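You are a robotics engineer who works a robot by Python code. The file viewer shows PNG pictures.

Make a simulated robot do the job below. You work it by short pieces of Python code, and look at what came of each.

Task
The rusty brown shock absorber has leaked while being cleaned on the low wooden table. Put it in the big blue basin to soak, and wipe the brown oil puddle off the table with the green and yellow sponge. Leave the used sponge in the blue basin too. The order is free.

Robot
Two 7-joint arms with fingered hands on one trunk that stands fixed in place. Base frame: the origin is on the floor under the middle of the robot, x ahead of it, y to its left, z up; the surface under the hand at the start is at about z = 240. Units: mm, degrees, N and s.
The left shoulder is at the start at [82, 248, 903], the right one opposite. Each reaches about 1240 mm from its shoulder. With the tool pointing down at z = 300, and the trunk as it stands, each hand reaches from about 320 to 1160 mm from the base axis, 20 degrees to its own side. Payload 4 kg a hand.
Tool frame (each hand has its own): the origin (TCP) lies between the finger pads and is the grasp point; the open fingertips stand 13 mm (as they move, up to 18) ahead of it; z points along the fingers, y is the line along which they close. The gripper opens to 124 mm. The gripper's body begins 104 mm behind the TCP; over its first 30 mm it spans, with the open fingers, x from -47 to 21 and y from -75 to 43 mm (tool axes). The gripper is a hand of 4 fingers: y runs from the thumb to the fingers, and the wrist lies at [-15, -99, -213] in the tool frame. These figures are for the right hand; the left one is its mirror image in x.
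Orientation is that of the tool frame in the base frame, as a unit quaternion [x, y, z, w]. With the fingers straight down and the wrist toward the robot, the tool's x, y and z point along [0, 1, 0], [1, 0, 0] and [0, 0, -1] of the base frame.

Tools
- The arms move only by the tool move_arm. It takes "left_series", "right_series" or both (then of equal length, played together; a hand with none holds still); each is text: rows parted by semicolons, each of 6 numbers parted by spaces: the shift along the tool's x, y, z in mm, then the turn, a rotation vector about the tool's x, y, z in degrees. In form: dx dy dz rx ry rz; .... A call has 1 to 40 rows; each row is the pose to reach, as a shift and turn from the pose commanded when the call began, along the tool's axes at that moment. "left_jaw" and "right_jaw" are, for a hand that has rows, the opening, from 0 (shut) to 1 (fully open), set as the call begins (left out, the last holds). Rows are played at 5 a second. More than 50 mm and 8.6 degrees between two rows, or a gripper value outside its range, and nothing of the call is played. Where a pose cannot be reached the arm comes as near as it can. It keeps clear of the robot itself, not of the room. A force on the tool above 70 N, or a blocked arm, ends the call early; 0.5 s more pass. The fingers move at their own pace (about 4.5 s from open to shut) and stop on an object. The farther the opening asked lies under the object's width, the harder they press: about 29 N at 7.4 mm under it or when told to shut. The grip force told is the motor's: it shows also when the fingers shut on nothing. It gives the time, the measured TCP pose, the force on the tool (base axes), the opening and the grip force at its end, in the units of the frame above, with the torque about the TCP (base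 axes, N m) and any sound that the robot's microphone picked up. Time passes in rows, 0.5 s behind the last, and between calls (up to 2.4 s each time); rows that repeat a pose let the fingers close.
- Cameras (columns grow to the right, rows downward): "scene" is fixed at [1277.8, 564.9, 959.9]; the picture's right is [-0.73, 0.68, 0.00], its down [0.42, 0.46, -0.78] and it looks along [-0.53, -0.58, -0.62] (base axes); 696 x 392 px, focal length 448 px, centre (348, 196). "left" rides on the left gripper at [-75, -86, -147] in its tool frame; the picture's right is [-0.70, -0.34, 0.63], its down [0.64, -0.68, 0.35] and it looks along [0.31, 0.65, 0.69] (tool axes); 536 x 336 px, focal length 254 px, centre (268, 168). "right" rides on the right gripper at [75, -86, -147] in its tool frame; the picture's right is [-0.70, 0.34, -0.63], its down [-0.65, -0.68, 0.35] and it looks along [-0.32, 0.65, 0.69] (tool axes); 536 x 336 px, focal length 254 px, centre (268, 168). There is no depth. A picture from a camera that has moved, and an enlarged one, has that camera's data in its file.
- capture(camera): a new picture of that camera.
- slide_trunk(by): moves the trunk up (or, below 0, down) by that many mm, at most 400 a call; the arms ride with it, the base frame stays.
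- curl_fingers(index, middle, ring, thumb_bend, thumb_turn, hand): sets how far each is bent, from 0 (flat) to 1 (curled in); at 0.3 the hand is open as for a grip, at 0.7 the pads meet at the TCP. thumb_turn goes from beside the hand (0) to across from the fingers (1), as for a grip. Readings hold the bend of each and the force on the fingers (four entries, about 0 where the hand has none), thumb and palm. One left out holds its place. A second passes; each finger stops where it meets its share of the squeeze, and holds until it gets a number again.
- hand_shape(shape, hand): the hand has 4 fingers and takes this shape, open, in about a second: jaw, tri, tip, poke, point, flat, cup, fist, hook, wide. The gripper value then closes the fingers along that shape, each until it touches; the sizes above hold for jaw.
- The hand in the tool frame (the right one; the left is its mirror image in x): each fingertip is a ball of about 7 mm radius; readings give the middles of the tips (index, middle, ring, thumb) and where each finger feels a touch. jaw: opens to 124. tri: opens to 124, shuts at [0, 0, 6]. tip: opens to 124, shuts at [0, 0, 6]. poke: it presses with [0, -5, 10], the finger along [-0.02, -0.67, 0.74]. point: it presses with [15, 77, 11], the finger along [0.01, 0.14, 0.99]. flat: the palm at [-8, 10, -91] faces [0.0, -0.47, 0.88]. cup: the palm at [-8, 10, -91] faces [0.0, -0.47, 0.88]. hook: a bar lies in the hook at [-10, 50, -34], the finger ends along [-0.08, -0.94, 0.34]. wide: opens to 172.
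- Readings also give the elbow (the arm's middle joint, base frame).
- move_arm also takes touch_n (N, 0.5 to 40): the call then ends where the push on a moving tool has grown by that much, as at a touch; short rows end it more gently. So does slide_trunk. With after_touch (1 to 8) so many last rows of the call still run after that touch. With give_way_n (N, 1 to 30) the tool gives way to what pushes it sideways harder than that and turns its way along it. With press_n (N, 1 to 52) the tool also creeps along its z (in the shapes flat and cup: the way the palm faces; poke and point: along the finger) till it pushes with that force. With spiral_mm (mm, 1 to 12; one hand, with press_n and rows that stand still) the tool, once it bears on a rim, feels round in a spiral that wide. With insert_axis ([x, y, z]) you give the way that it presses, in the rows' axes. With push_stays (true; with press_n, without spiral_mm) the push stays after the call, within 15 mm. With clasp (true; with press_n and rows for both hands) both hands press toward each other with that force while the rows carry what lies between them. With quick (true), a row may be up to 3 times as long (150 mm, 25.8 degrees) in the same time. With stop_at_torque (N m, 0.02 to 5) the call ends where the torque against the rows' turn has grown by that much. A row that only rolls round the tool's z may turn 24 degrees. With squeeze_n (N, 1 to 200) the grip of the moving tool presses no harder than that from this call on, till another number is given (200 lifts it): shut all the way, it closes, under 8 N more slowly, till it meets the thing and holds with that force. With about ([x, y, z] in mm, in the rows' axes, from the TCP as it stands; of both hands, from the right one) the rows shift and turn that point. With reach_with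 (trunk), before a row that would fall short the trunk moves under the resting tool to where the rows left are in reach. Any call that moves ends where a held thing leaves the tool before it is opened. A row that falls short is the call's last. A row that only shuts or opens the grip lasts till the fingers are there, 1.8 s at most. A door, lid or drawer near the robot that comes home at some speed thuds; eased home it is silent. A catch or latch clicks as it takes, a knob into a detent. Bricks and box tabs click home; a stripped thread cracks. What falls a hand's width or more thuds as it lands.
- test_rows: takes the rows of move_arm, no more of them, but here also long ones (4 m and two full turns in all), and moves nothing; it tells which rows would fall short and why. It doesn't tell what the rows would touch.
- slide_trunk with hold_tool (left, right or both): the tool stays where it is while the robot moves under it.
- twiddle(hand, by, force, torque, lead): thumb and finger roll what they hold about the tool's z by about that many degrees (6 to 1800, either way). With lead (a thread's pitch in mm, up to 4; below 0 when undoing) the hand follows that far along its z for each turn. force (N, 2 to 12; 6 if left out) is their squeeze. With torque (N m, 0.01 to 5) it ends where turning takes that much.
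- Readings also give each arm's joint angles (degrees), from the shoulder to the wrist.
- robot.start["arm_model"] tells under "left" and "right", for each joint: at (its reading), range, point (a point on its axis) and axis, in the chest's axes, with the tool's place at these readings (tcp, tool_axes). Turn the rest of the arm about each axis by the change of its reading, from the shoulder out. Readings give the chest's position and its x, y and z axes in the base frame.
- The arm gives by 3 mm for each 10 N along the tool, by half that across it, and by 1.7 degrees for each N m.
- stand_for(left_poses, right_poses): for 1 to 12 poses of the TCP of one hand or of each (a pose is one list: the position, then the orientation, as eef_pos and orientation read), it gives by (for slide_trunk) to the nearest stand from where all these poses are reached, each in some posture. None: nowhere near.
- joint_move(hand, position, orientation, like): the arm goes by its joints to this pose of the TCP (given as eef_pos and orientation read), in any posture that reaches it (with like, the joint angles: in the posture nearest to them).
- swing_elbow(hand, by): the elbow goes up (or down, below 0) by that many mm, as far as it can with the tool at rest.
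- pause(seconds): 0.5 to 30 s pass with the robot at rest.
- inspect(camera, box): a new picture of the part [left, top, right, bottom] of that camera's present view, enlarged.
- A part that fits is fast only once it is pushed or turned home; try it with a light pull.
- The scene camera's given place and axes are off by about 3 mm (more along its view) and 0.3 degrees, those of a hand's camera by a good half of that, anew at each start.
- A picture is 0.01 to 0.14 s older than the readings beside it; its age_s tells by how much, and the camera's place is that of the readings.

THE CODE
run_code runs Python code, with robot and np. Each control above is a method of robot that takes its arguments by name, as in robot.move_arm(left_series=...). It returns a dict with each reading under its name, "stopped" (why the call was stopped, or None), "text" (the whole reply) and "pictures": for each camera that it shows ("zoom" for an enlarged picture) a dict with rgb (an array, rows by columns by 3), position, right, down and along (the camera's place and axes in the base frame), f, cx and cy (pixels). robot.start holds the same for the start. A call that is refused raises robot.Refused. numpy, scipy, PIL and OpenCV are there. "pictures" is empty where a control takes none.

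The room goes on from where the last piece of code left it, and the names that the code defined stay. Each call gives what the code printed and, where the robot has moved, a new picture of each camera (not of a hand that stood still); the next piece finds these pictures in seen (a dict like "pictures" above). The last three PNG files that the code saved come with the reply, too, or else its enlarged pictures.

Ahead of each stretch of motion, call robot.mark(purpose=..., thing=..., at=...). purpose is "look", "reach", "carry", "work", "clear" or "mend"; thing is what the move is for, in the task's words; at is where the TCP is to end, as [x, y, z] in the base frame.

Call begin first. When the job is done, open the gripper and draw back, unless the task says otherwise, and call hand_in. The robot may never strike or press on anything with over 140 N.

Request:
begin()

```text
The code runs in /workdir/runs/start0.
time: 0.0
left_eef_pos: [769.2, 62.4, 565.1]
left_orientation: [0.708, 0.707, 0.0, -0.001]
left_ft_force: [0.0, -0.2, -0.3]
left_moment: [0.0, -0.01, 0.02]
left_grip_width: 123.6
left_finger_force: 0.0
left_shape: jaw
left_bend: [0.3, 0.3, 0.3, 0.3, 0.98]
left_finger forces: [0.0, 0.0, 0.1, 0.0, 0.1, 0.0]
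left_fingertips: [[-7.6, 68.9, 5.2], [8.0, 69.1, 4.6], [26.6, 70.6, -0.3], [-0.3, -69.7, 1.0]]
left_joint angles: [65.6, 25.8, -48.1, 112.2, 22.9, -96.8, 52.3]
left_elbow: [437.4, 450.8, 577.3]
right_eef_pos: [733.8, -530.7, 529.3]
right_orientation: [0.707, 0.707, 0.0, -0.002]
right_ft_force: [-0.7, 0.4, 0.1]
right_moment: [-0.02, 0.01, 0.07]
right_grip_width: 123.8
right_finger_force: 0.0
right_shape: jaw
right_bend: [0.3, 0.3, 0.3, 0.3, 0.98]
right_finger forces: [0.0, 0.0, 0.0, 0.1, 0.0, 0.1]
right_fingertips: [[7.7, 68.8, 4.7], [-8.4, 69.3, 5.7], [-26.5, 69.9, 0.1], [0.1, -68.9, 1.5]]
right_joint angles: [39.9, 66.6, -21.1, 108.9, -128.3, 63.3, -151.0]
right_elbow: [184.5, -719.8, 708.2]
trunk travel left (down, up): [-87.0, 391.0]
chest position: [50.2, -2.3, 914.6]
chest axes: [[0.9329, 0.0008, -0.3603], [0.0002, 1.0, 0.0026], [0.3603, -0.0025, 0.9328]]
at 0 s; pictures: scene, right, left
```

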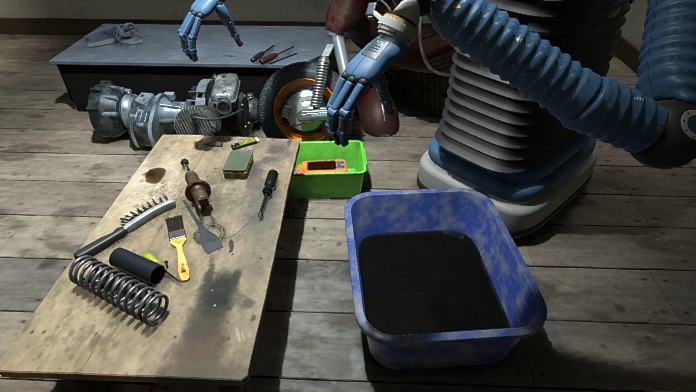

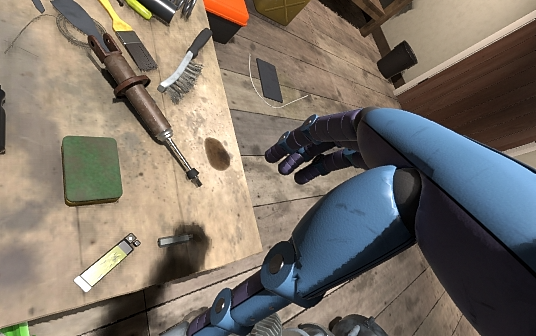

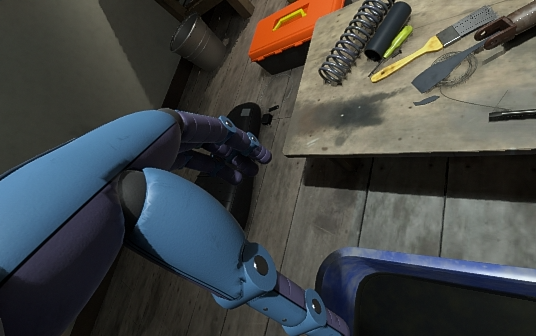

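```python
import json
from PIL import Image
S=robot.start
print(S.keys())
for k,p in S['pictures'].items():
    print(k,{a:(b if a!='rgb' else b.shape) for a,b in p.items()})
print(S['arm_model'])
z1=robot.inspect(camera='scene',box=[130,125,300,255])
z2=robot.inspect(camera='right',box=[40,0,280,220])
z3=robot.inspect(camera='scene',box=[320,170,570,385])
for z in (z1,z2,z3):
    p=z['pictures']['zoom'];print({a:(b if a!='rgb' else b.shape) for a,b in p.items()})
```

```text
dict_keys(['stopped', 'text', 'time', 'left_eef_pos', 'left_orientation', 'left_ft_force', 'left_moment', 'left_grip_width', 'left_finger_force', 'left_shape', 'left_bend', 'left_finger forces', 'left_fingertips', 'left_joint angles', 'left_elbow', 'right_eef_pos', 'right_orientation', 'right_ft_force', 'right_moment', 'right_grip_width', 'right_finger_force', 'right_shape', 'right_bend', 'right_finger forces', 'right_fingertips', 'right_joint angles', 'right_elbow', 'trunk travel left (down, up)', 'chest position', 'chest axes', 'pictures', 'arm_model'])
scene {'position': array([1277.8,  564.9,  959.9]), 'right': array([-0.7347,  0.6784,  0.    ]), 'down': array([ 0.4213,  0.4563, -0.7837]), 'along': array([-0.5317, -0.5758, -0.6211]), 'f': 447.7, 'cx': 348.0, 'cy': 196.0, 'age_s': 0.111, 'rgb': (392, 696, 3)}
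right {'position': array([ 648.6, -453.9,  676.4]), 'right': array([ 0.3364, -0.6964,  0.6339]), 'down': array([-0.6821, -0.6443, -0.3458]), 'along': array([ 0.6492, -0.316 , -0.6918]), 'f': 254.1, 'cx': 268.0, 'cy': 168.0, 'age_s': 0.096, 'rgb': (336, 536, 3)}
left {'position': array([683.3, -14.2, 711.1]), 'right': array([-0.3366, -0.696 , -0.6344]), 'down': array([-0.6824,  0.6445, -0.345 ]), 'along': array([ 0.6489,  0.3168, -0.6918]), 'f': 254.1, 'cx': 268.0, 'cy': 168.0, 'age_s': 0.101, 'rgb': (336, 536, 3)}
{'left': {'at': [65.55, 25.85, -48.15, 112.16, 22.91, -96.77, 52.32], 'range': [[-66.0, 170.0], [-23.0, 147.0], [-147.0, 147.0], [2.0, 144.0], [-164.0, 164.0], [-115.0, 115.0], [-172.0, 172.0]], 'point': [[34.4, 165.1, 0.1], [34.5, 250.5, -0.1], [162.7, 318.2, -57.7], [482.6, 451.8, -174.4], [551.5, 336.8, -91.0], [622.2, 80.9, 98.9], [669.0, 80.7, 70.1]], 'axis': [[-0.001, -1.0, 0.0025], [0.4086, 0.0019, 0.9127], [-0.8218, -0.4343, 0.3688], [-0.0394, -0.6024, -0.7972], [-0.2165, 0.7841, -0.5817], [-0.416, -0.6131, -0.6716], [-0.8516, 0.0036, 0.5242]], 'slides': [False, False, False, False, False, False, False], 'tcp': [792.2, 65.0, -63.5], 'tool_axes': [[0.0018, 1.0, -0.0039], [0.9312, -0.0002, 0.3646], [0.3646, -0.0043, -0.9312]]}, 'right': {'at': [39.9, 66.61, -21.11, 108.94, -128.34, 63.32, -151.02], 'range': [[-66.0, 170.0], [-23.0, 147.0], [-147.0, 147.0], [2.0, 144.0], [-164.0, 164.0], [-115.0, 115.0], [-172.0, 172.0]], 'point': [[34.1, -160.4, 0.9], [34.0, -245.7, 1.1], [73.9, -389.0, -45.8], [200.8, -718.2, -142.6], [342.4, -681.7, -83.0], [601.1, -540.2, 56.8], [648.0, -540.4, 28.0]], 'axis': [[-0.001, -1.0, 0.0025], [-0.7635, -0.0009, -0.6458], [0.2555, -0.9188, -0.3008], [-0.2783, -0.3679, 0.8872], [0.7928, 0.4335, 0.4284], [-0.2527, 0.8734, -0.4162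], [0.8516, -0.0035, -0.5242]], 'slides': [False, False, False, False, False, False, False], 'tcp': [771.1, -526.1, -105.7], 'tool_axes': [[0.0015, 1.0, -0.0042], [0.9312, 0.0001, 0.3646], [0.3646, -0.0044, -0.9312]]}}
{'position': array([1277.8,  564.9,  959.9]), 'right': array([-0.7347,  0.6784,  0.    ]), 'down': array([ 0.4213,  0.4563, -0.7837]), 'along': array([-0.5317, -0.5758, -0.6211]), 'f': 1350.0, 'cx': 749.0, 'cy': 214.1, 'age_s': 0.111, 'rgb': (392, 696, 3)}
{'position': array([ 648.6, -453.9,  676.4]), 'right': array([ 0.3364, -0.6964,  0.6339]), 'down': array([-0.6821, -0.6443, -0.3458]), 'along': array([ 0.6492, -0.316 , -0.6918]), 'f': 388.1, 'cx': 409.3, 'cy': 256.6, 'age_s': 0.096, 'rgb': (336, 536, 3)}
{'position': array([1277.8,  564.9,  959.9]), 'right': array([-0.7347,  0.6784,  0.    ]), 'down': array([ 0.4213,  0.4563, -0.7837]), 'along': array([-0.5317, -0.5758, -0.6211]), 'f': 816.3, 'cx': 171.1, 'cy': 47.4, 'age_s': 0.111, 'rgb': (392, 696, 3)}
at 0 s; pictures: 002_zoom.png, 003_zoom.png, 004_zoom.png
```

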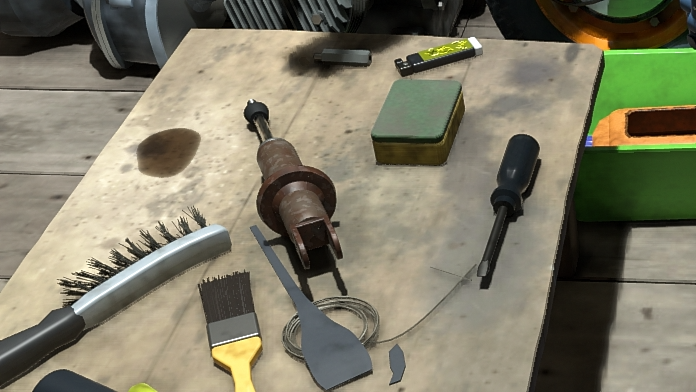

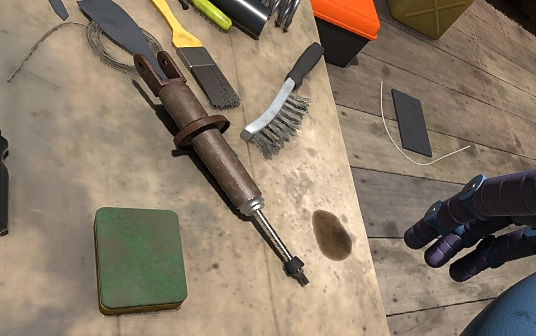

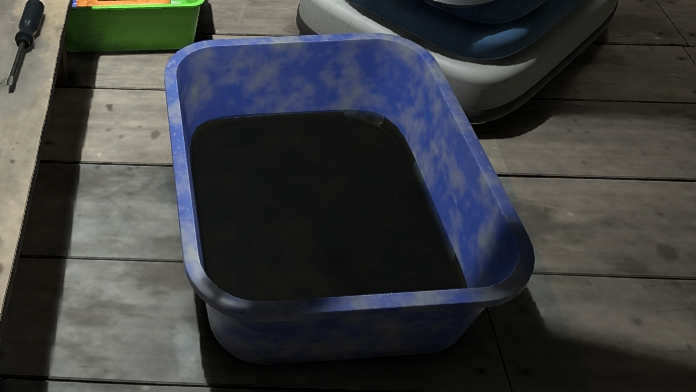

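```python
from scipy.spatial.transform import Rotation as Rot, Slerp
import cv2
np.set_printoptions(precision=1,suppress=True,linewidth=160)
def ray(p,u,v):
    d=p['along']+p['right']*(u-p['cx'])/p['f']+p['down']*(v-p['cy'])/p['f']
    return np.array(p['position'],float),d/np.linalg.norm(d)
def onz(p,u,v,z):
    o,d=ray(p,u,v);return o+d*(z-o[2])/d[2]
def proj(p,X):
    d=np.array(X,float)-p['position']
    w=d@p['along']
    return np.array([p['cx']+p['f']*(d@p['right'])/w,p['cy']+p['f']*(d@p['down'])/w]).T
def tri(*obs):
    A=np.zeros((3,3));b=np.zeros(3);R=[]
    for p,u,v in obs:
        o,d=ray(p,u,v);M=np.eye(3)-np.outer(d,d);A+=M;b+=M@o;R.append((o,M))
    X=np.linalg.solve(A,b)
    return X,[round(float(np.linalg.norm(M@(X-o))),1) for o,M in R]
def zoom(cam,box):
    return robot.inspect(camera=cam,box=box)['pictures']['zoom']
def save(p,name,s=2,grid=True,gain=1.0):
    im=p['rgb'].astype(float)/255
    im=(np.clip(im**(1/gain),0,1)*255).astype(np.uint8)
    im=cv2.resize(im,None,fx=s,fy=s,interpolation=cv2.INTER_CUBIC)
    if grid:
        for x in range(0,p['rgb'].shape[1],50):
            cv2.putText(im,str(x),(int(x*s)+2,10),0,0.35,(0,255,255),1)
            for y in range(0,p['rgb'].shape[0],50):
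                cv2.drawMarker(im,(int(x*s),int(y*s)),(0,255,255),0,7,1)
        for y in range(0,p['rgb'].shape[0],50):
            cv2.putText(im,str(y),(2,int(y*s)+10),0,0.35,(0,255,255),1)
    Image.fromarray(im).save(name)
P0=S['pictures']
sA=zoom('scene',[138,142,278,221]);rA=zoom('right',[50,20,250,145]);rB=zoom('right',[50,105,250,230])
save(sA,'sA.png');save(rA,'rA.png');save(rB,'rB.png')
```

```text
at 0 s; pictures: sA.png, rA.png, rB.png
```

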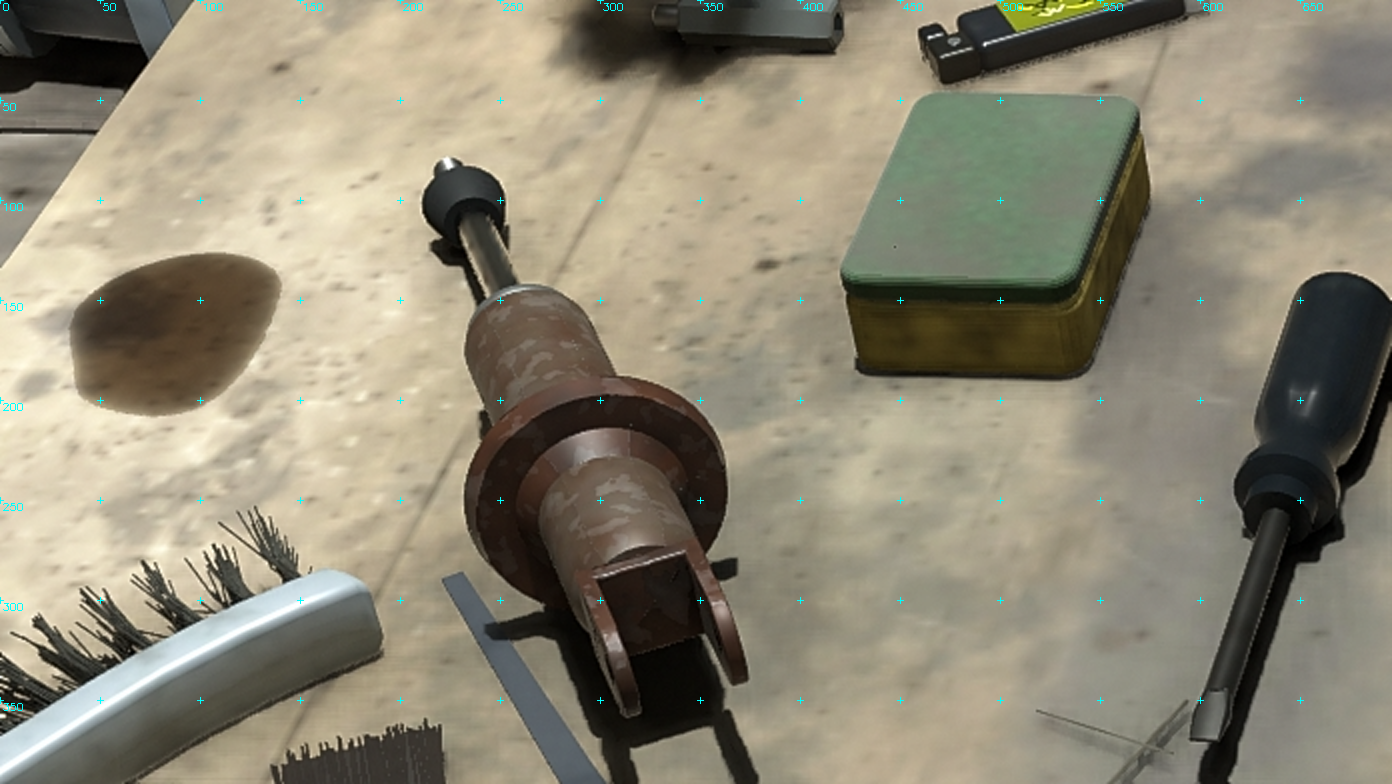

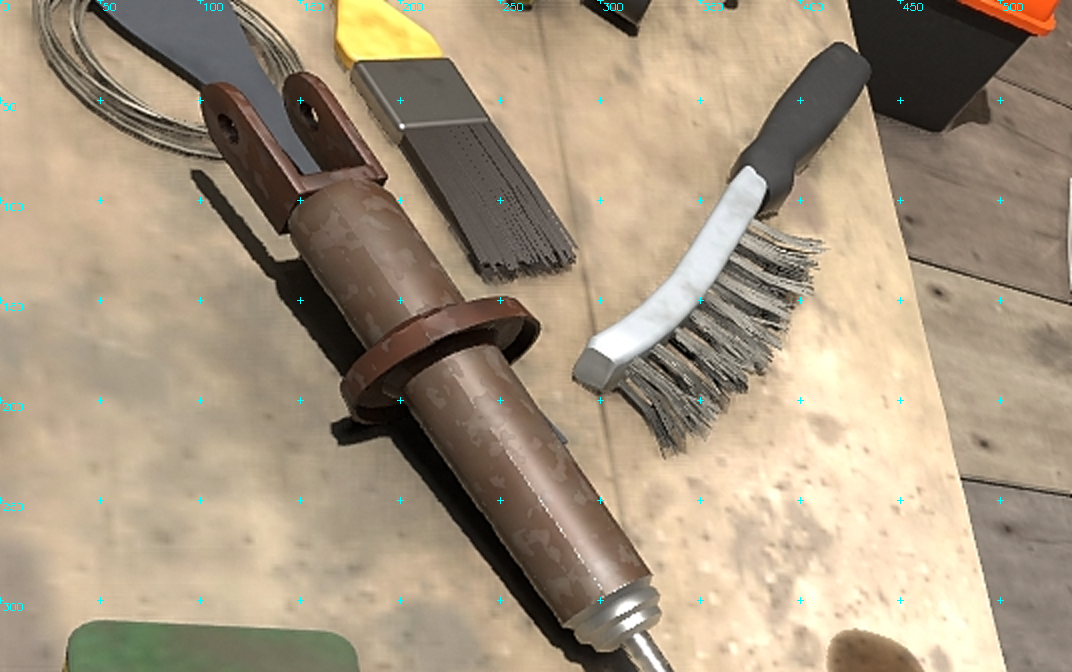

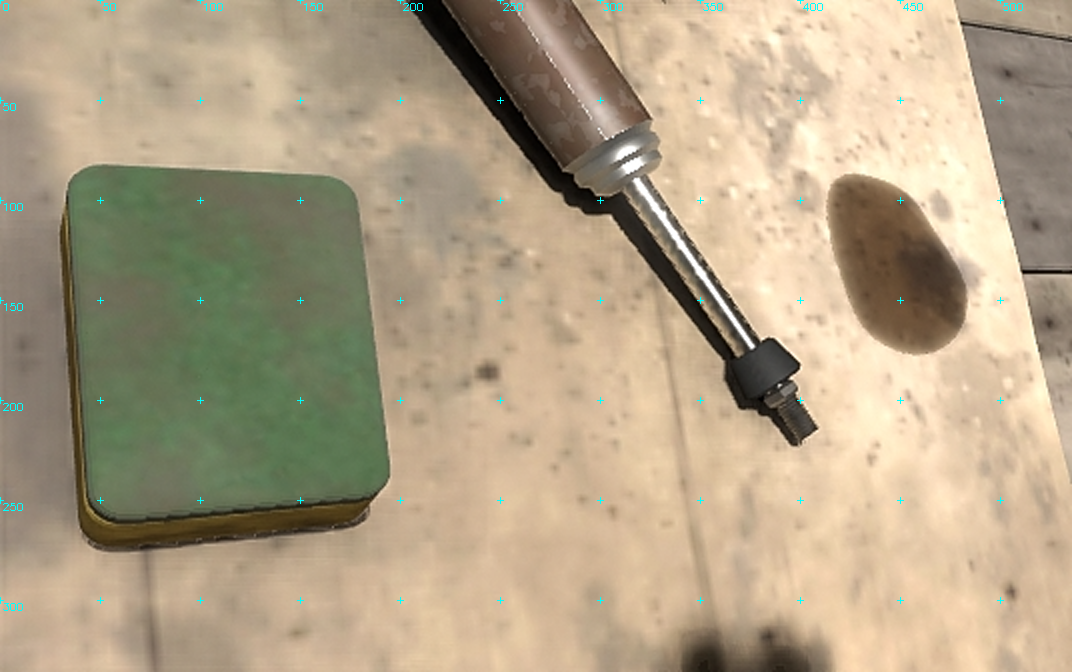

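```python
h=lambda p,u,v:(p,u/2,v/2)
print('spot',tri(h(sA,767,264),h(rB,488,372)))
print('spot2',tri(h(sA,281,67),h(rB,1011,592)))
print('tip',tri(h(sA,447,162),h(rB,805,437)))
print('bump',tri(h(sA,464,205),h(rB,765,370)))
print('fork1',tri(h(sA,631,705),h(rA,295,78)))
print('fork2',tri(h(sA,738,674),h(rA,213,88)))
print('flange',tri(h(sA,596,495),h(rA,440,360)))
print('body end',tri(h(sA,528,345),h(rA,608,600)))
print('table corner far',tri((P0['scene'],163,134.5),(P0['right'],261.5,250)))
print('table corner near',tri((P0['scene'],245,377),(P0['left'],283,154)))
print('sponge top corners')
for a,b in [((832,283),(357,177)),((1070,287),(66,163)),((1148,96),(88,523)),((922,92),(392,492))]:
    print(tri(h(sA,*a),h(rB,*b)))
print('sponge bottom', [onz(sA,u/2,v/2,240) for u,v in [(855,373),(1085,378),(1152,205)]])
print('puddle')
for u,v in [(70,330),(80,400),(160,415),(230,385),(280,290),(225,253),(130,272)]: print(onz(sA,u/2,v/2,240))
for u,v in [(850,174),(828,210),(850,310),(915,353),(966,300),(910,195)]: print(onz(rB,u/2,v/2,240))
print('table',[onz(P0['scene'],u,v,240) for u,v in [(163,134.5),(299,140),(245,377),(0,373)]])
sB=zoom('scene',[320,175,570,380]);lB=zoom('left',[300,200,536,336]);lA=zoom('left',[360,0,536,130])
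save(sB,'sB.png',gain=1.6);save(lB,'lB.png',gain=1.6);save(lA,'lA.png')
```

```text
spot (array([ 849.7, -447.6,  238.2]), [1.1, 1.1])
spot2 (array([ 904.8, -642.3,  237.1]), [0.2, 0.2])
tip (array([ 897.2, -540.7,  248.1]), [2.0, 2.0])
bump (array([ 905.7, -514.3,  250.7]), [1.0, 1.0])
fork1 (array([ 990.7, -250.7,  280. ]), [0.5, 0.5])
fork2 (array([ 966.2, -243.9,  279.7]), [0.2, 0.2])
flange (array([ 952.4, -339.3,  271.2]), [1.5, 1.5])
body end (array([ 929.4, -425.7,  260.7]), [1.0, 1.0])
table corner far (array([ 875. , -726.2,  237.3]), [1.3, 1.3])
table corner near (array([1128.9,  144.9,  237.8]), [1.5, 1.5])
sponge top corners
(array([ 859.5, -384.9,  268.8]), [1.0, 1.0])
(array([ 813.2, -338.7,  269.3]), [1.7, 1.7])
(array([ 744.9, -405.6,  268.9]), [1.3, 1.3])
(array([ 791.6, -451.4,  268.8]), [1.1, 1.1])
sponge bottom [array([ 860.1, -383.5,  240. ]), array([ 815.2, -338.8,  240. ]), array([ 754.9, -397.5,  240. ])]
puddle
[1009.5 -548.8  240. ]
[1021.1 -515.2  240. ]
[1008. -494.  240.]
[ 988.2 -494.2  240. ]
[ 958.2 -527.5  240. ]
[ 961.6 -555.4  240. ]
[ 985.4 -564.6  240. ]
[1005.6 -495.1  240. ]
[ 984.6 -497.2  240. ]
[ 955.1 -527.1  240. ]
[ 959.5 -557.6  240. ]
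[ 996.4 -563.1  240. ]
[1018.4 -519.1  240. ]
table [array([ 876.8, -723.4,  240. ]), array([ 584.2, -408.3,  240. ]), array([1130.2,  144.8,  240. ]), array([1437.1, -148.6,  240. ])]
at 0 s; pictures: sB.png, lB.png, lA.png
```

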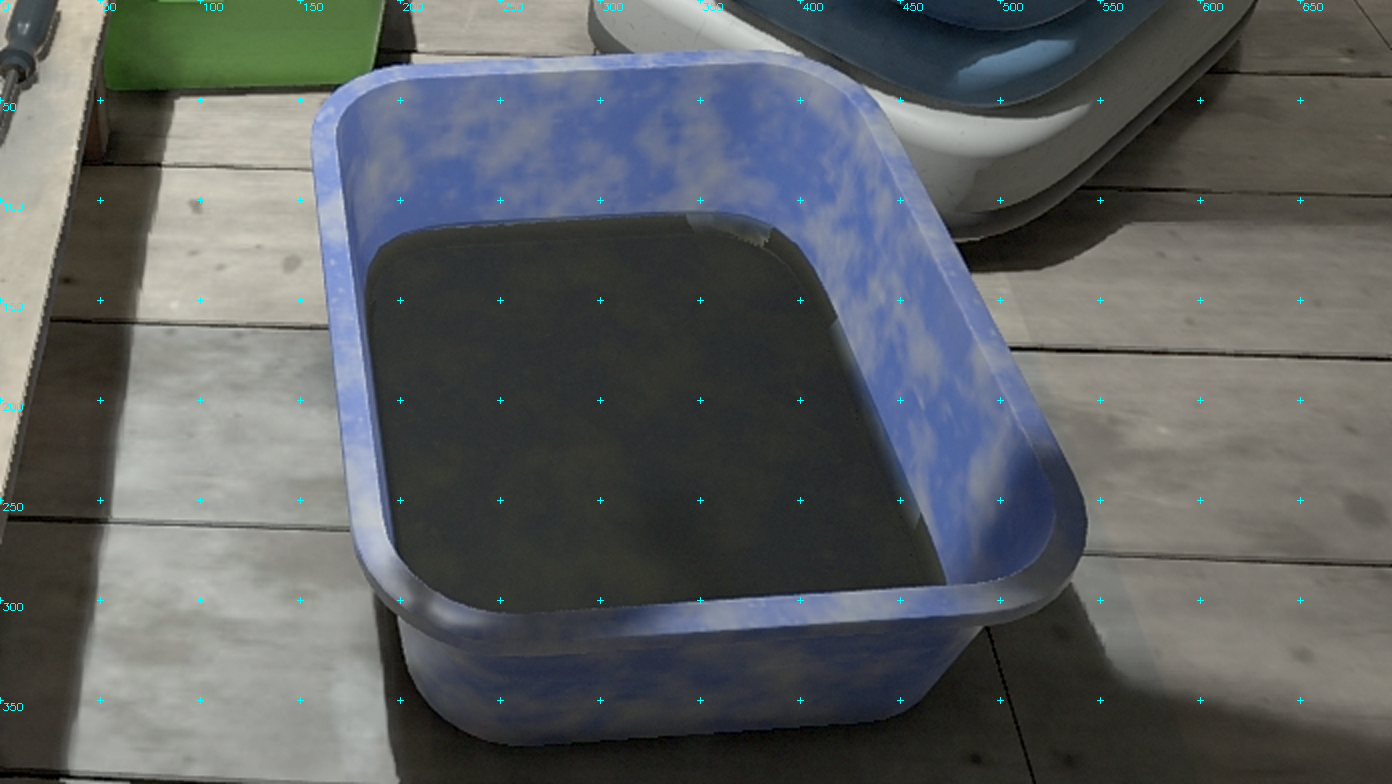

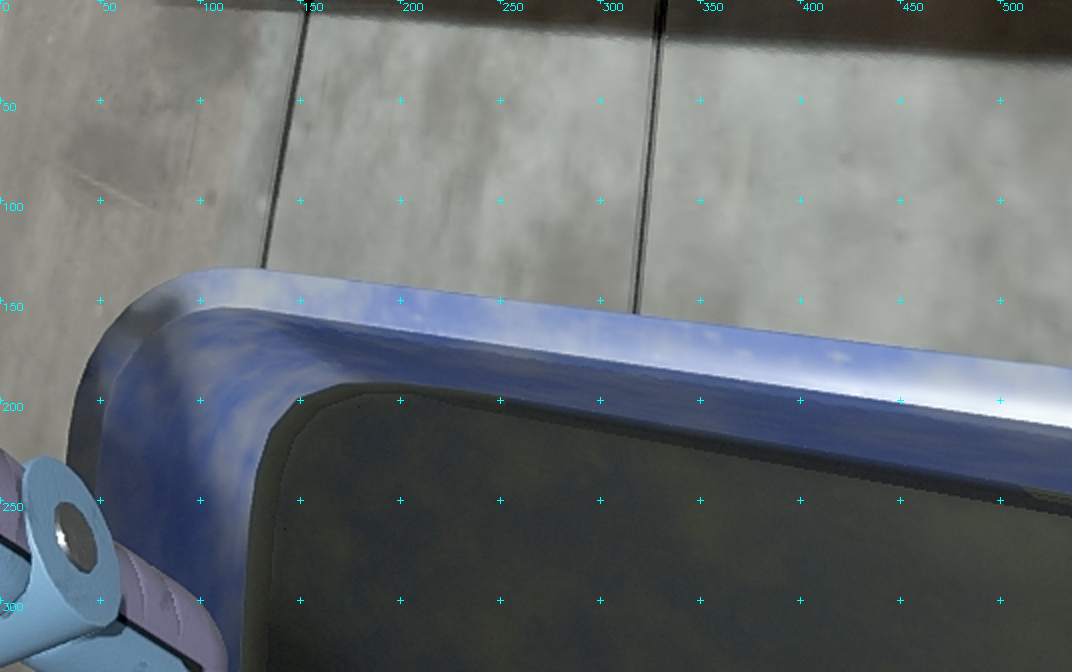

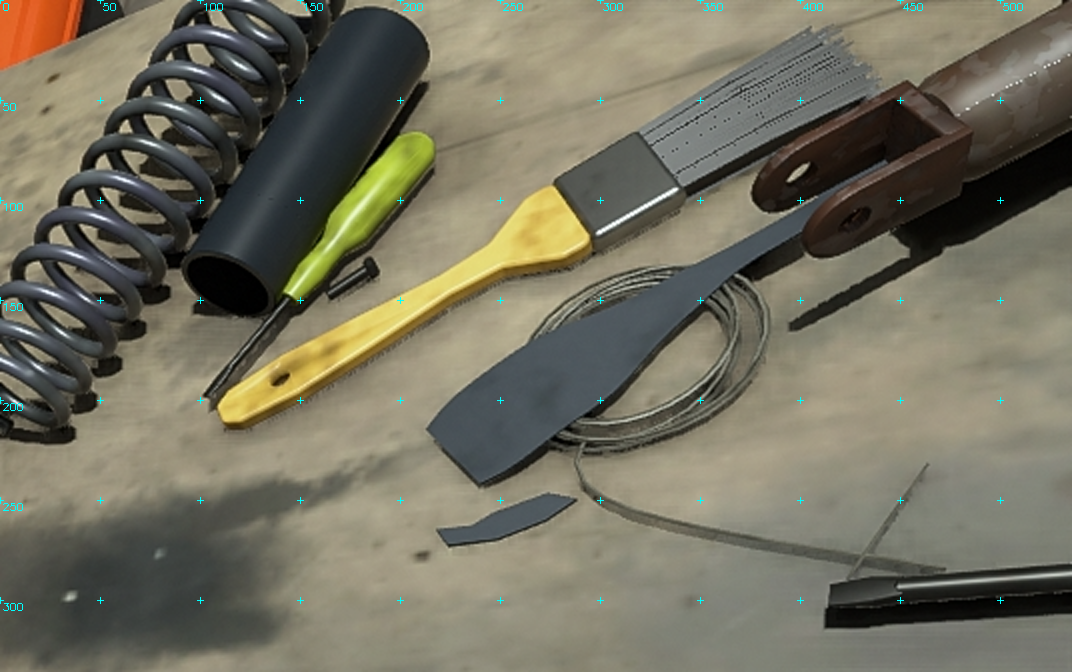

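```python
for z in (150,170,180,190,200,220):
    a=onz(sB,311/2,150/2,z);b=onz(sB,349/2,510/2,z)
    c=onz(lB,265/2,269/2,z);d=onz(lB,1070/2,367/2,z)
    n=np.cross(b-a,[0,0,1]);n/=np.linalg.norm(n)
    print(z,a,b,c,d,(c-a)@n,(d-a)@n)
print('water')
for z in (10,20,30,40,50,60):
    a=onz(sB,366/2,300/2,z);b=onz(sB,394/2,510/2,z)
    c=onz(lB,400/2,383/2,z);d=onz(lB,1070/2,492/2,z)
    n=np.cross(b-a,[0,0,1]);n/=np.linalg.norm(n)
    print(z,a,b,c,d,(c-a)@n,(d-a)@n)
def ortho(p,z,x0,x1,y0,y1,res=1.0,step=50,gain=1.0):
    # picture: up=+x, left=+y
    xs=np.arange(x1,x0,-res);ys=np.arange(y1,y0,-res)
    X,Y=np.meshgrid(xs,ys,indexing='ij')
    uv=proj(p,np.stack([X.ravel(),Y.ravel(),np.full(X.size,z)],1)).reshape(*X.shape,2).astype(np.float32)
    im=cv2.remap(p['rgb'],uv[...,0]-.5,uv[...,1]-.5,cv2.INTER_CUBIC)
    im=((im/255.)**(1/gain)*255).astype(np.uint8)
    if step:
      for x in np.arange(np.ceil(x0/step)*step,x1,step):
        cv2.putText(im,str(int(x)),(2,int((x1-x)/res)),0,0.35,(0,255,255),1)
        for y in np.arange(np.ceil(y0/step)*step,y1,step):
            cv2.drawMarker(im,(int((y1-y)/res),int((x1-x)/res)),(0,255,255),0,5,1)
      for y in np.arange(np.ceil(y0/step)*step,y1,step):
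        cv2.putText(im,str(int(y)),(int((y1-y)/res),10),0,0.35,(0,255,255),1)
    return im
sT=zoom('scene',[60,125,310,300]);rT=zoom('right',[0,0,300,300])
Image.fromarray(ortho(sT,238,600,1250,-750,0,0.8)).save('o1.png')
Image.fromarray(ortho(rT,238,600,1250,-750,0,0.8)).save('o2.png')
Image.fromarray(ortho(P0['scene'],180,200,1200,-600,700,1.2,100,1.5)).save('o3.png')
```

```text
150 [ 647.  -133.2  150. ] [845.7 117.4 150. ] [856.5 133.9 150. ] [692.2 -74.2 150. ] -1.7719980993767972 -1.2115984291026742
170 [ 662.6 -115.9  170. ] [856.4 128.5 170. ] [850.3 128.6 170. ] [691.9 -72.1 170. ] -4.825639202590339 -4.285214569574228
180 [ 670.4 -107.3  180. ] [861.7 134.  180. ] [847.2 125.9 180. ] [691.7 -71.  180. ] -6.352459754197166 -5.822022639810097
190 [678.1 -98.7 190. ] [867.  139.5 190. ] [844.1 123.3 190. ] [691.5 -70.  190. ] -7.87928030580384 -7.35883071004589
200 [685.9 -90.1 200. ] [872.4 145.1 200. ] [841.  120.7 200. ] [691.4 -68.9 200. ] -9.406100857410658 -8.895638780281674
220 [701.5 -72.8 220. ] [883.  156.1 220. ] [834.9 115.4 220. ] [691.1 -66.8 220. ] -12.4597419606243 -11.969254920753261
water
10 [625.9 -94.6  10. ] [748.6  60.8  10. ] [812.9 142.1  10. ] [660.3 -55.5  10. ] 0.12017785851733015 2.8150096951903967
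20 [632.7 -87.7  20. ] [754.1  66.1  20. ] [811.1 139.9  20. ] [660.7 -54.9  20. ] -1.0340360695635336 1.6223585707513426
30 [639.6 -80.7  30. ] [759.7  71.4  30. ] [809.2 137.7  30. ] [661.  -54.3  30. ] -2.188249997644397 0.42970744631234425
40 [646.5 -73.8  40. ] [765.3  76.7  40. ] [807.4 135.5  40. ] [661.3 -53.7  40. ] -3.3424639257251627 -0.7629436781265548
50 [653.3 -66.9  50. ] [770.8  82.   50. ] [805.6 133.2  50. ] [661.7 -53.1  50. ] -4.496677853805858 -1.9555948025656873
60 [660.2 -59.9  60. ] [776.4  87.3  60. ] [803.7 131.   60. ] [662.  -52.6  60. ] -5.650891781886836 -3.148245927004676
at 0 s; pictures: o1.png, o2.png, o3.png
```

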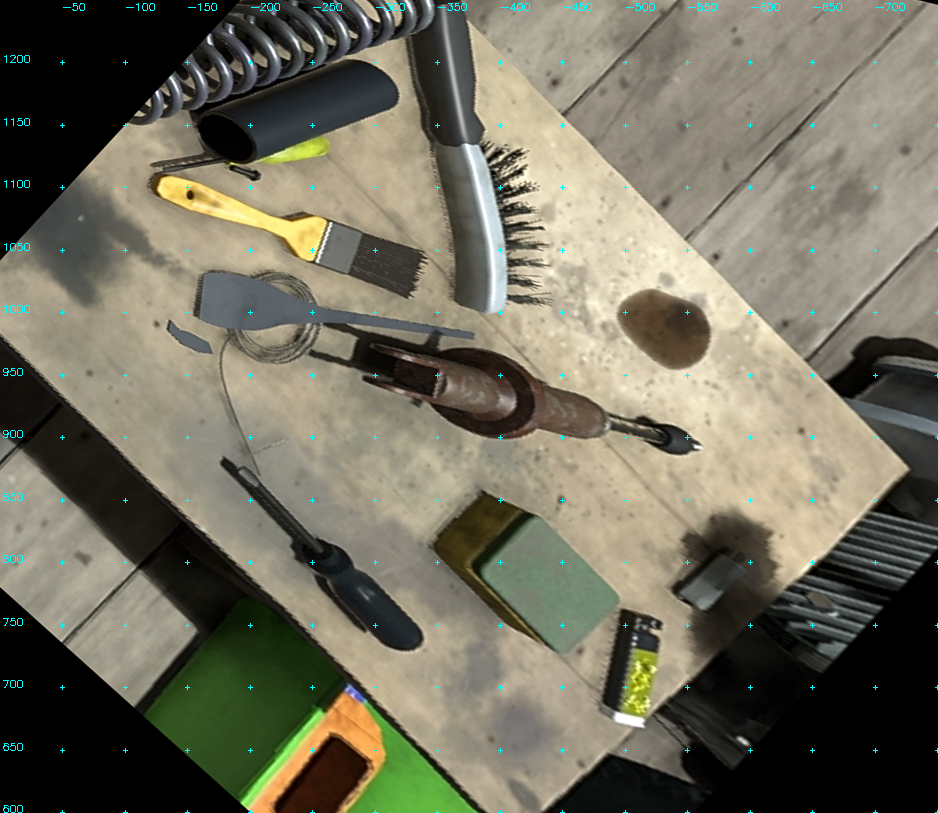

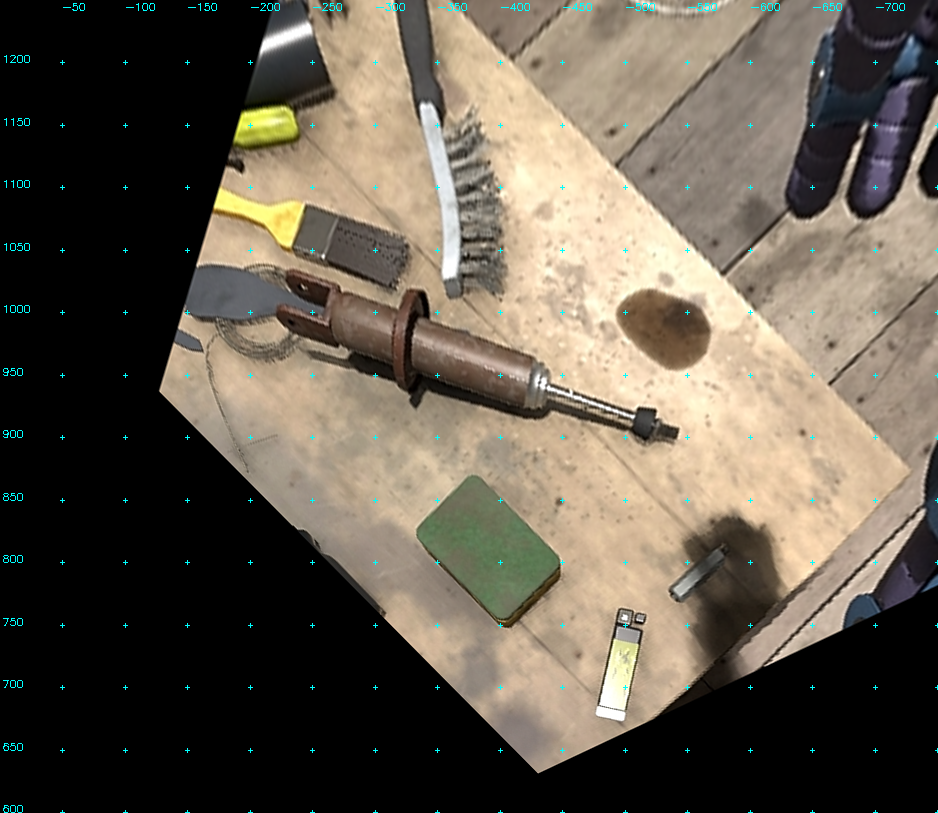

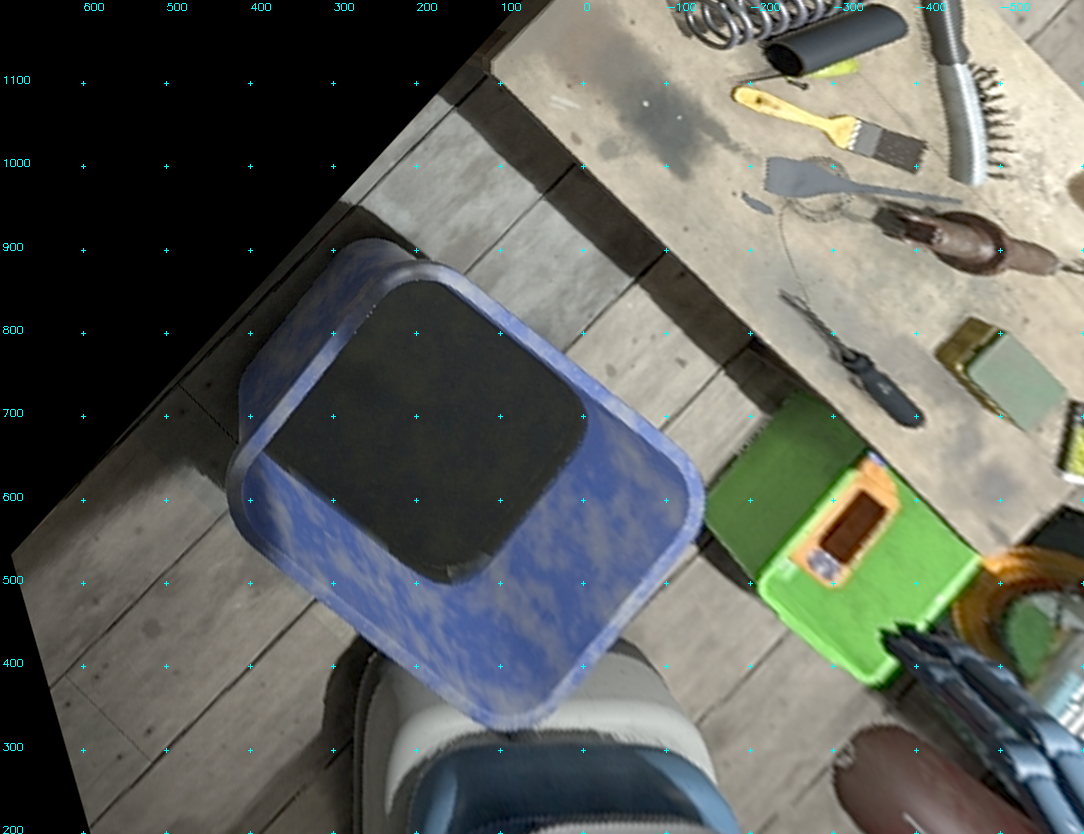

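```python
for z in (130,140,150,160,170,180):
    a=onz(sB,530/2,612/2,z);b=onz(sB,950/2,584/2,z)
    c=onz(lB,97/2,480/2,z)
    n=np.cross(b-a,[0,0,1]);n/=np.linalg.norm(n)
    print(z,a,b,c,(c-a)@n)
sB2=zoom('scene',[320,175,570,380])
ims=[ortho(sB2,z,250,950,-220,480,1.4,50,1.6) for z in (160,25,0)]
Image.fromarray(np.hstack(ims)).save('o1.png')
ims=[ortho(P0['left'],z,250,950,-220,480,1.4,50,1.6) for z in (160,25,0)]
Image.fromarray(np.hstack(ims)).save('o2.png')
hz=zoom('scene',[290,0,450,150]);save(hz,'hz.png',gain=1.3)
```

```text
130 [808.5 226.1 130. ] [619.1 375.9 130. ] [823.7 271.5 130. ] 45.07016161290845
140 [814.1 230.2 140. ] [627.  378.2 140. ] [821.3 266.6 140. ] 33.00483966397767
150 [819.8 234.3 150. ] [634.9 380.4 150. ] [818.9 261.7 150. ] 20.939517715046932
160 [825.4 238.3 160. ] [642.9 382.7 160. ] [816.4 256.8 160. ] 8.874195766115998
170 [831.1 242.4 170. ] [650.8 385.  170. ] [814.  251.8 170. ] -3.1911261828147435
180 [836.7 246.5 180. ] [658.7 387.3 180. ] [811.6 246.9 180. ] -15.256448131745525
at 0 s; pictures: o1.png, o2.png, hz.png
```

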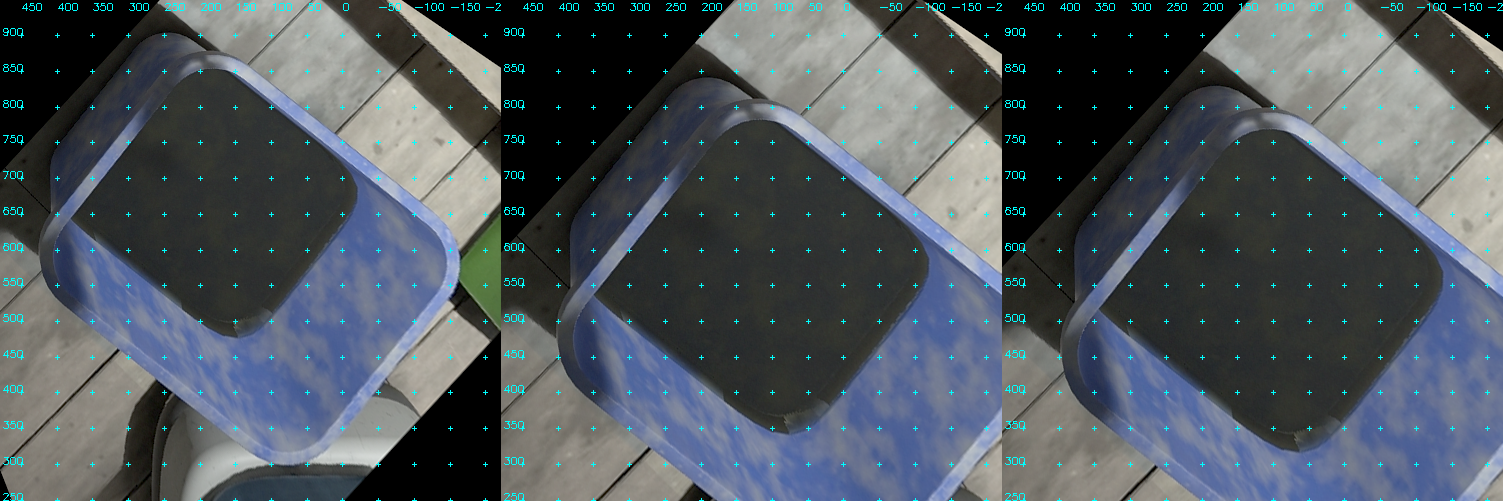

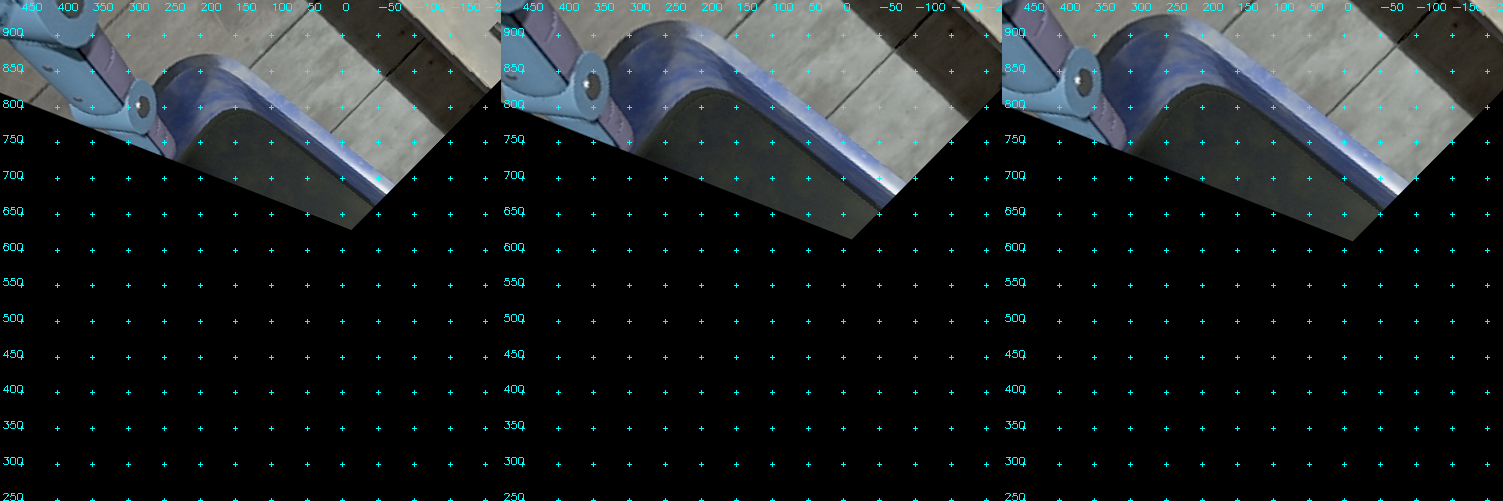

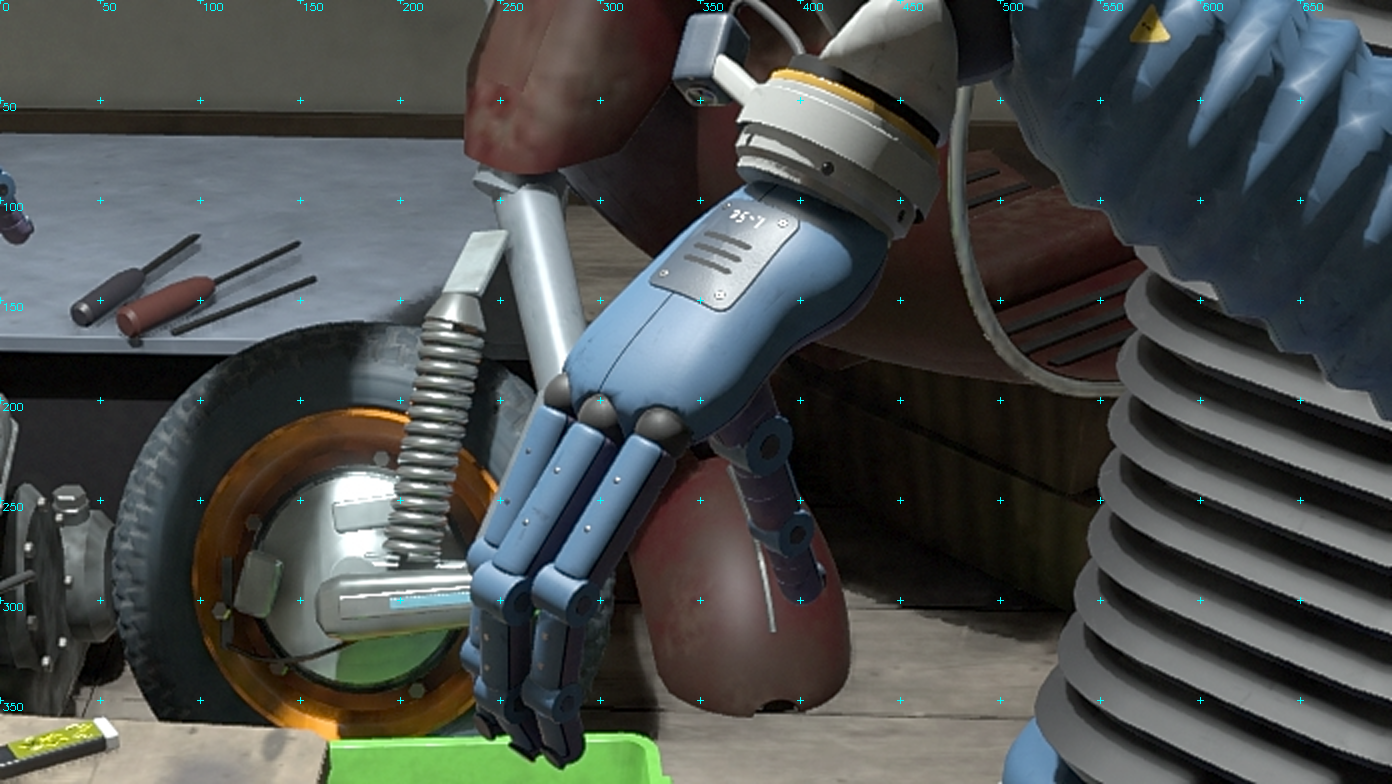

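```python
from scipy.optimize import least_squares
from scipy.interpolate import CubicSpline, PchipInterpolator
E=[h(rA,*q) for q in [(408,400),(565,622),(500,350),(650,573),(292,238),(387,191)]]+[h(sA,*q) for q in [(470,372),(490,413),(545,537),(575,602),(591,321),(615,372),(668,485),(698,548)]]+[h(lA,*q) for q in [(930,73),(1060,2),(975,178),(1070,128)]]
def res(x):
    a=np.array([x[0],-425,x[1]]);b=np.array([x[2],-285,x[3]]);e=(b-a)/np.linalg.norm(b-a);r=[]
    for p,u,v in E:
        o,d=ray(p,u,v);n=np.cross(d,e);n/=np.linalg.norm(n);r.append(abs((a-o)@n)-x[4])
    return r
f=least_squares(res,[929,261,967,277,18]);print(f.x,f.fun)
A0=np.array([f.x[0],-425,f.x[1]]);B0=np.array([f.x[2],-285,f.x[3]]);ax=(B0-A0)/np.linalg.norm(B0-A0);print(ax*100,np.degrees(np.arctan2(ax[0],ax[1])),np.degrees(np.arcsin(ax[2])))
R0=Rot.from_matrix(np.array([[0,1,0],[1,0,0],[0,0,-1]]).T)
def Ry(yaw): return Rot.from_euler('z',yaw,degrees=True)*R0
last=S
def meas(hand,r=None):
    r=r or last
    return np.array(r[hand+'_eef_pos'],float),Rot.from_quat(r[hand+'_orientation'])
cmd={k:meas(k) for k in('left','right')}
def rows(start,poses):
    p0,r0=start;out=[]
    for p,r in poses:
        d=r0.inv().apply(np.array(p)-p0);w=(r0.inv()*r).as_rotvec(degrees=True)
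        out.append(' '.join('%.2f'%x for x in (*d,*w)))
    return '; '.join(out)
G=A0+ax*58;print('G',G)
plan=[(G+[0,0,70],Ry(-15.5)),(G,Ry(-15.5)),(G+[0,0,90],Ry(-15.5)),([620,140,300],Ry(-38)),([600,165,35],Ry(-38)),([620,140,300],Ry(-38)),([802,-395,340],Ry(-45.6)),([802,-395,265],Ry(-45.6)),([802,-395,300],Ry(-45.6)),([955,-585,265],Ry(-45.6)),([1040,-500,263],Ry(-45.6)),([1000,-500,340],Ry(-45.6)),([630,40,300],Ry(-38)),([623,39,35],Ry(-38))]
for n in (5,14):
  try: print(robot.test_rows(right_series=rows(cmd['right'],plan[:n]),left_series=rows(cmd['left'],[([700,420,620],Ry(15))]*n))['text'])
  except robot.Refused as e: print('ref',e)
```

```text
[929.7 260.1 967.1 275.4  16.4] [-0.4 -0.2  0.4 -0.6 -0.2 -0.5  0.5 -0.  -0.3 -0.6  0.4  0.1 -0.4 -0.6  0.5  0.6  0.8  0.4]
[25.6 96.1 10.5] 14.928324331980265 6.0388471712732
G [ 944.6 -369.3  266.2]
every row is in reach
left fingertips at the last pose, as now bent (base frame): [[768.0, 430.0, 615.0], [763.0, 447.0, 615.0], [760.0, 463.0, 620.0], [632.0, 402.0, 619.0]]
right fingertips at the last pose, as now bent (base frame): [[660.0, 130.0, 30.0], [650.0, 116.0, 30.0], [640.0, 102.0, 35.0], [547.0, 208.0, 34.0]]
every row is in reach
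left fingertips at the last pose, as now bent (base frame): [[768.0, 430.0, 615.0], [763.0, 447.0, 615.0], [760.0, 463.0, 620.0], [632.0, 402.0, 619.0]]
right fingertips at the last pose, as now bent (base frame): [[683.0, 4.0, 31.0], [673.0, -10.0, 31.0], [663.0, -24.0, 36.0], [570.0, 82.0, 34.0]]
at 0 s; pictures: scene
```

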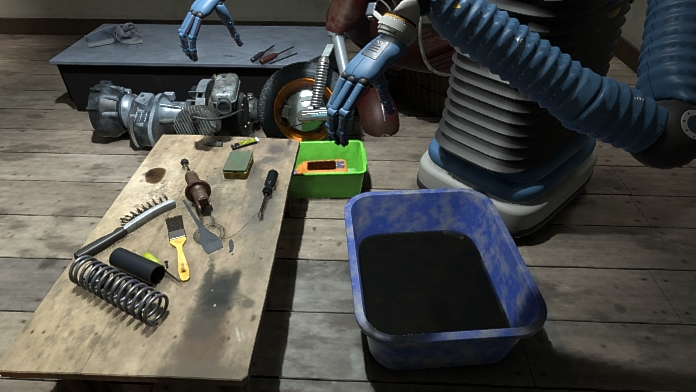

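```python
def path(start,wps,step=40,rstep=6,n=None,ease=(True,True)):
    """smooth path through waypoints, eased at the ends"""
    P=np.array([start[0]]+[np.array(w[0],float) for w in wps]);Rs=Rot.concatenate([start[1]]+[w[1] for w in wps])
    seg=np.maximum(np.linalg.norm(np.diff(P,axis=0),axis=1),[np.degrees((Rs[i].inv()*Rs[i+1]).magnitude())*step/rstep for i in range(len(P)-1)])
    seg=np.maximum(seg,1e-3);s=np.r_[0,np.cumsum(seg)]
    f=PchipInterpolator(s,P,axis=0);sl=Slerp(s,Rs)
    ss=np.linspace(0,s[-1],600);PP=f(ss);RR=sl(ss)
    dl=np.maximum(np.linalg.norm(np.diff(PP,axis=0),axis=1),np.degrees((RR[:-1].inv()*RR[1:]).magnitude())*step/rstep)+1e-9
    L=np.r_[0,np.cumsum(dl)]
    if n is None: n=int(np.ceil(L[-1]/step+sum(ease)*1.0))
    w=np.ones(n)
    for i,k in enumerate((0.33,0.67)):
        if i<n:
            if ease[0]: w[i]=min(w[i],k)
            if ease[1]: w[-1-i]=min(w[-1-i],k)
    t=np.clip(np.interp(np.cumsum(w)/w.sum()*L[-1],L,ss),0,s[-1])
    return [(f(x),sl(x)) for x in t]
def show(r,hand='right'):
    print('stopped:',r['stopped'],'t',r.get('time'))
    for k,v in r.items():
        if k.startswith(hand) or 'sound' in k or 'chest pos' in k: print(' ',k,v)
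def play(right=None,left=None,**kw):
    global last
    a={}
    if right: a['right_series']=rows(cmd['right'],right)
    if left: a['left_series']=rows(cmd['left'],left)
    r=robot.move_arm(**a,**kw);last=r
    for k,v in (('right',right),('left',left)):
        if v: cmd[k]=(np.array(v[-1][0],float),v[-1][1]) if not (r['stopped'] or 'press_n' in kw) else meas(k,r)
    print(r['text'])
    return r
yy=np.cross([0,0,-1],ax);yy/=np.linalg.norm(yy)
RG=Rot.from_matrix(np.array([ax,yy,np.cross(ax,yy)]).T)
G=A0+ax*63
pre=G-RG.apply([0,0,1])*65
pr=path(cmd['right'],[(pre+[-25,-18,55],RG),(pre,RG)])
pl=path(cmd['left'],[([700,400,610],Ry(15))],n=len(pr))
print(len(pr),G,pre,RG.as_matrix()*100)
robot.mark(purpose='reach',thing='rusty brown shock absorber',at=G.round(1).tolist())
r=play(right=pr,left=pl,right_jaw=0.52)
```

```text
11 [ 945.9 -364.5  266.7] [ 944.1 -371.1  331.4] [[ 25.6  96.6   2.7]
 [ 96.1 -25.8  10.2]
 [ 10.5   0.  -99.4]]
time: 3.4
left_eef_pos: [698.5, 400.8, 610.5]
left_orientation: [0.61, 0.793, 0.0, 0.002]
left_ft_force: [0.9, -0.2, -0.1]
left_moment: [0.0, -0.02, 0.0]
left_grip_width: 123.8
left_finger_force: 0.0
left_shape: jaw
left_bend: [0.3, 0.3, 0.3, 0.3, 0.98]
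left_finger forces: [0.0, 0.1, 0.0, 0.0, 0.1, 0.0]
left_fingertips: [[-7.6, 68.9, 5.2], [8.0, 69.1, 4.6], [26.6, 70.6, -0.3], [-0.3, -69.7, 1.0]]
left_joint angles: [49.4, 58.3, -24.7, 123.9, 38.9, -89.8, 53.8]
left_elbow: [249.1, 684.2, 668.1]
right_eef_pos: [943.8, -370.6, 334.2]
right_orientation: [0.791, 0.61, 0.04, -0.03]
right_ft_force: [0.1, 0.1, -0.1]
right_moment: [-0.02, 0.01, -0.02]
right_grip_width: 64.6
right_finger_force: 0.1
right_shape: jaw
right_bend: [0.49, 0.49, 0.49, 0.49, 1.0]
right_finger forces: [0.0, 0.0, 0.1, 0.1, 0.1, 0.0]
right_fingertips: [[7.5, 39.0, 5.3], [-9.6, 38.6, 6.1], [-24.9, 39.7, 0.0], [-0.7, -40.6, 5.5]]
right_joint angles: [58.2, 34.0, -38.2, 74.2, -152.8, 57.7, -137.9]
right_elbow: [376.7, -520.8, 569.1]
left joints allow a turn about the tool's z of: [230.0, -100.0]
right joints allow a turn about the tool's z of: [130.0, -30.0]
trunk travel left (down, up): [-87.0, 391.0]
chest position: [49.0, 0.4, 915.2]
chest axes: [[0.9327, -0.0002, -0.3605], [-0.0001, 1.0, -0.0008], [0.3605, 0.0008, 0.9327]]
at 3 s; pictures: scene, right, left
```

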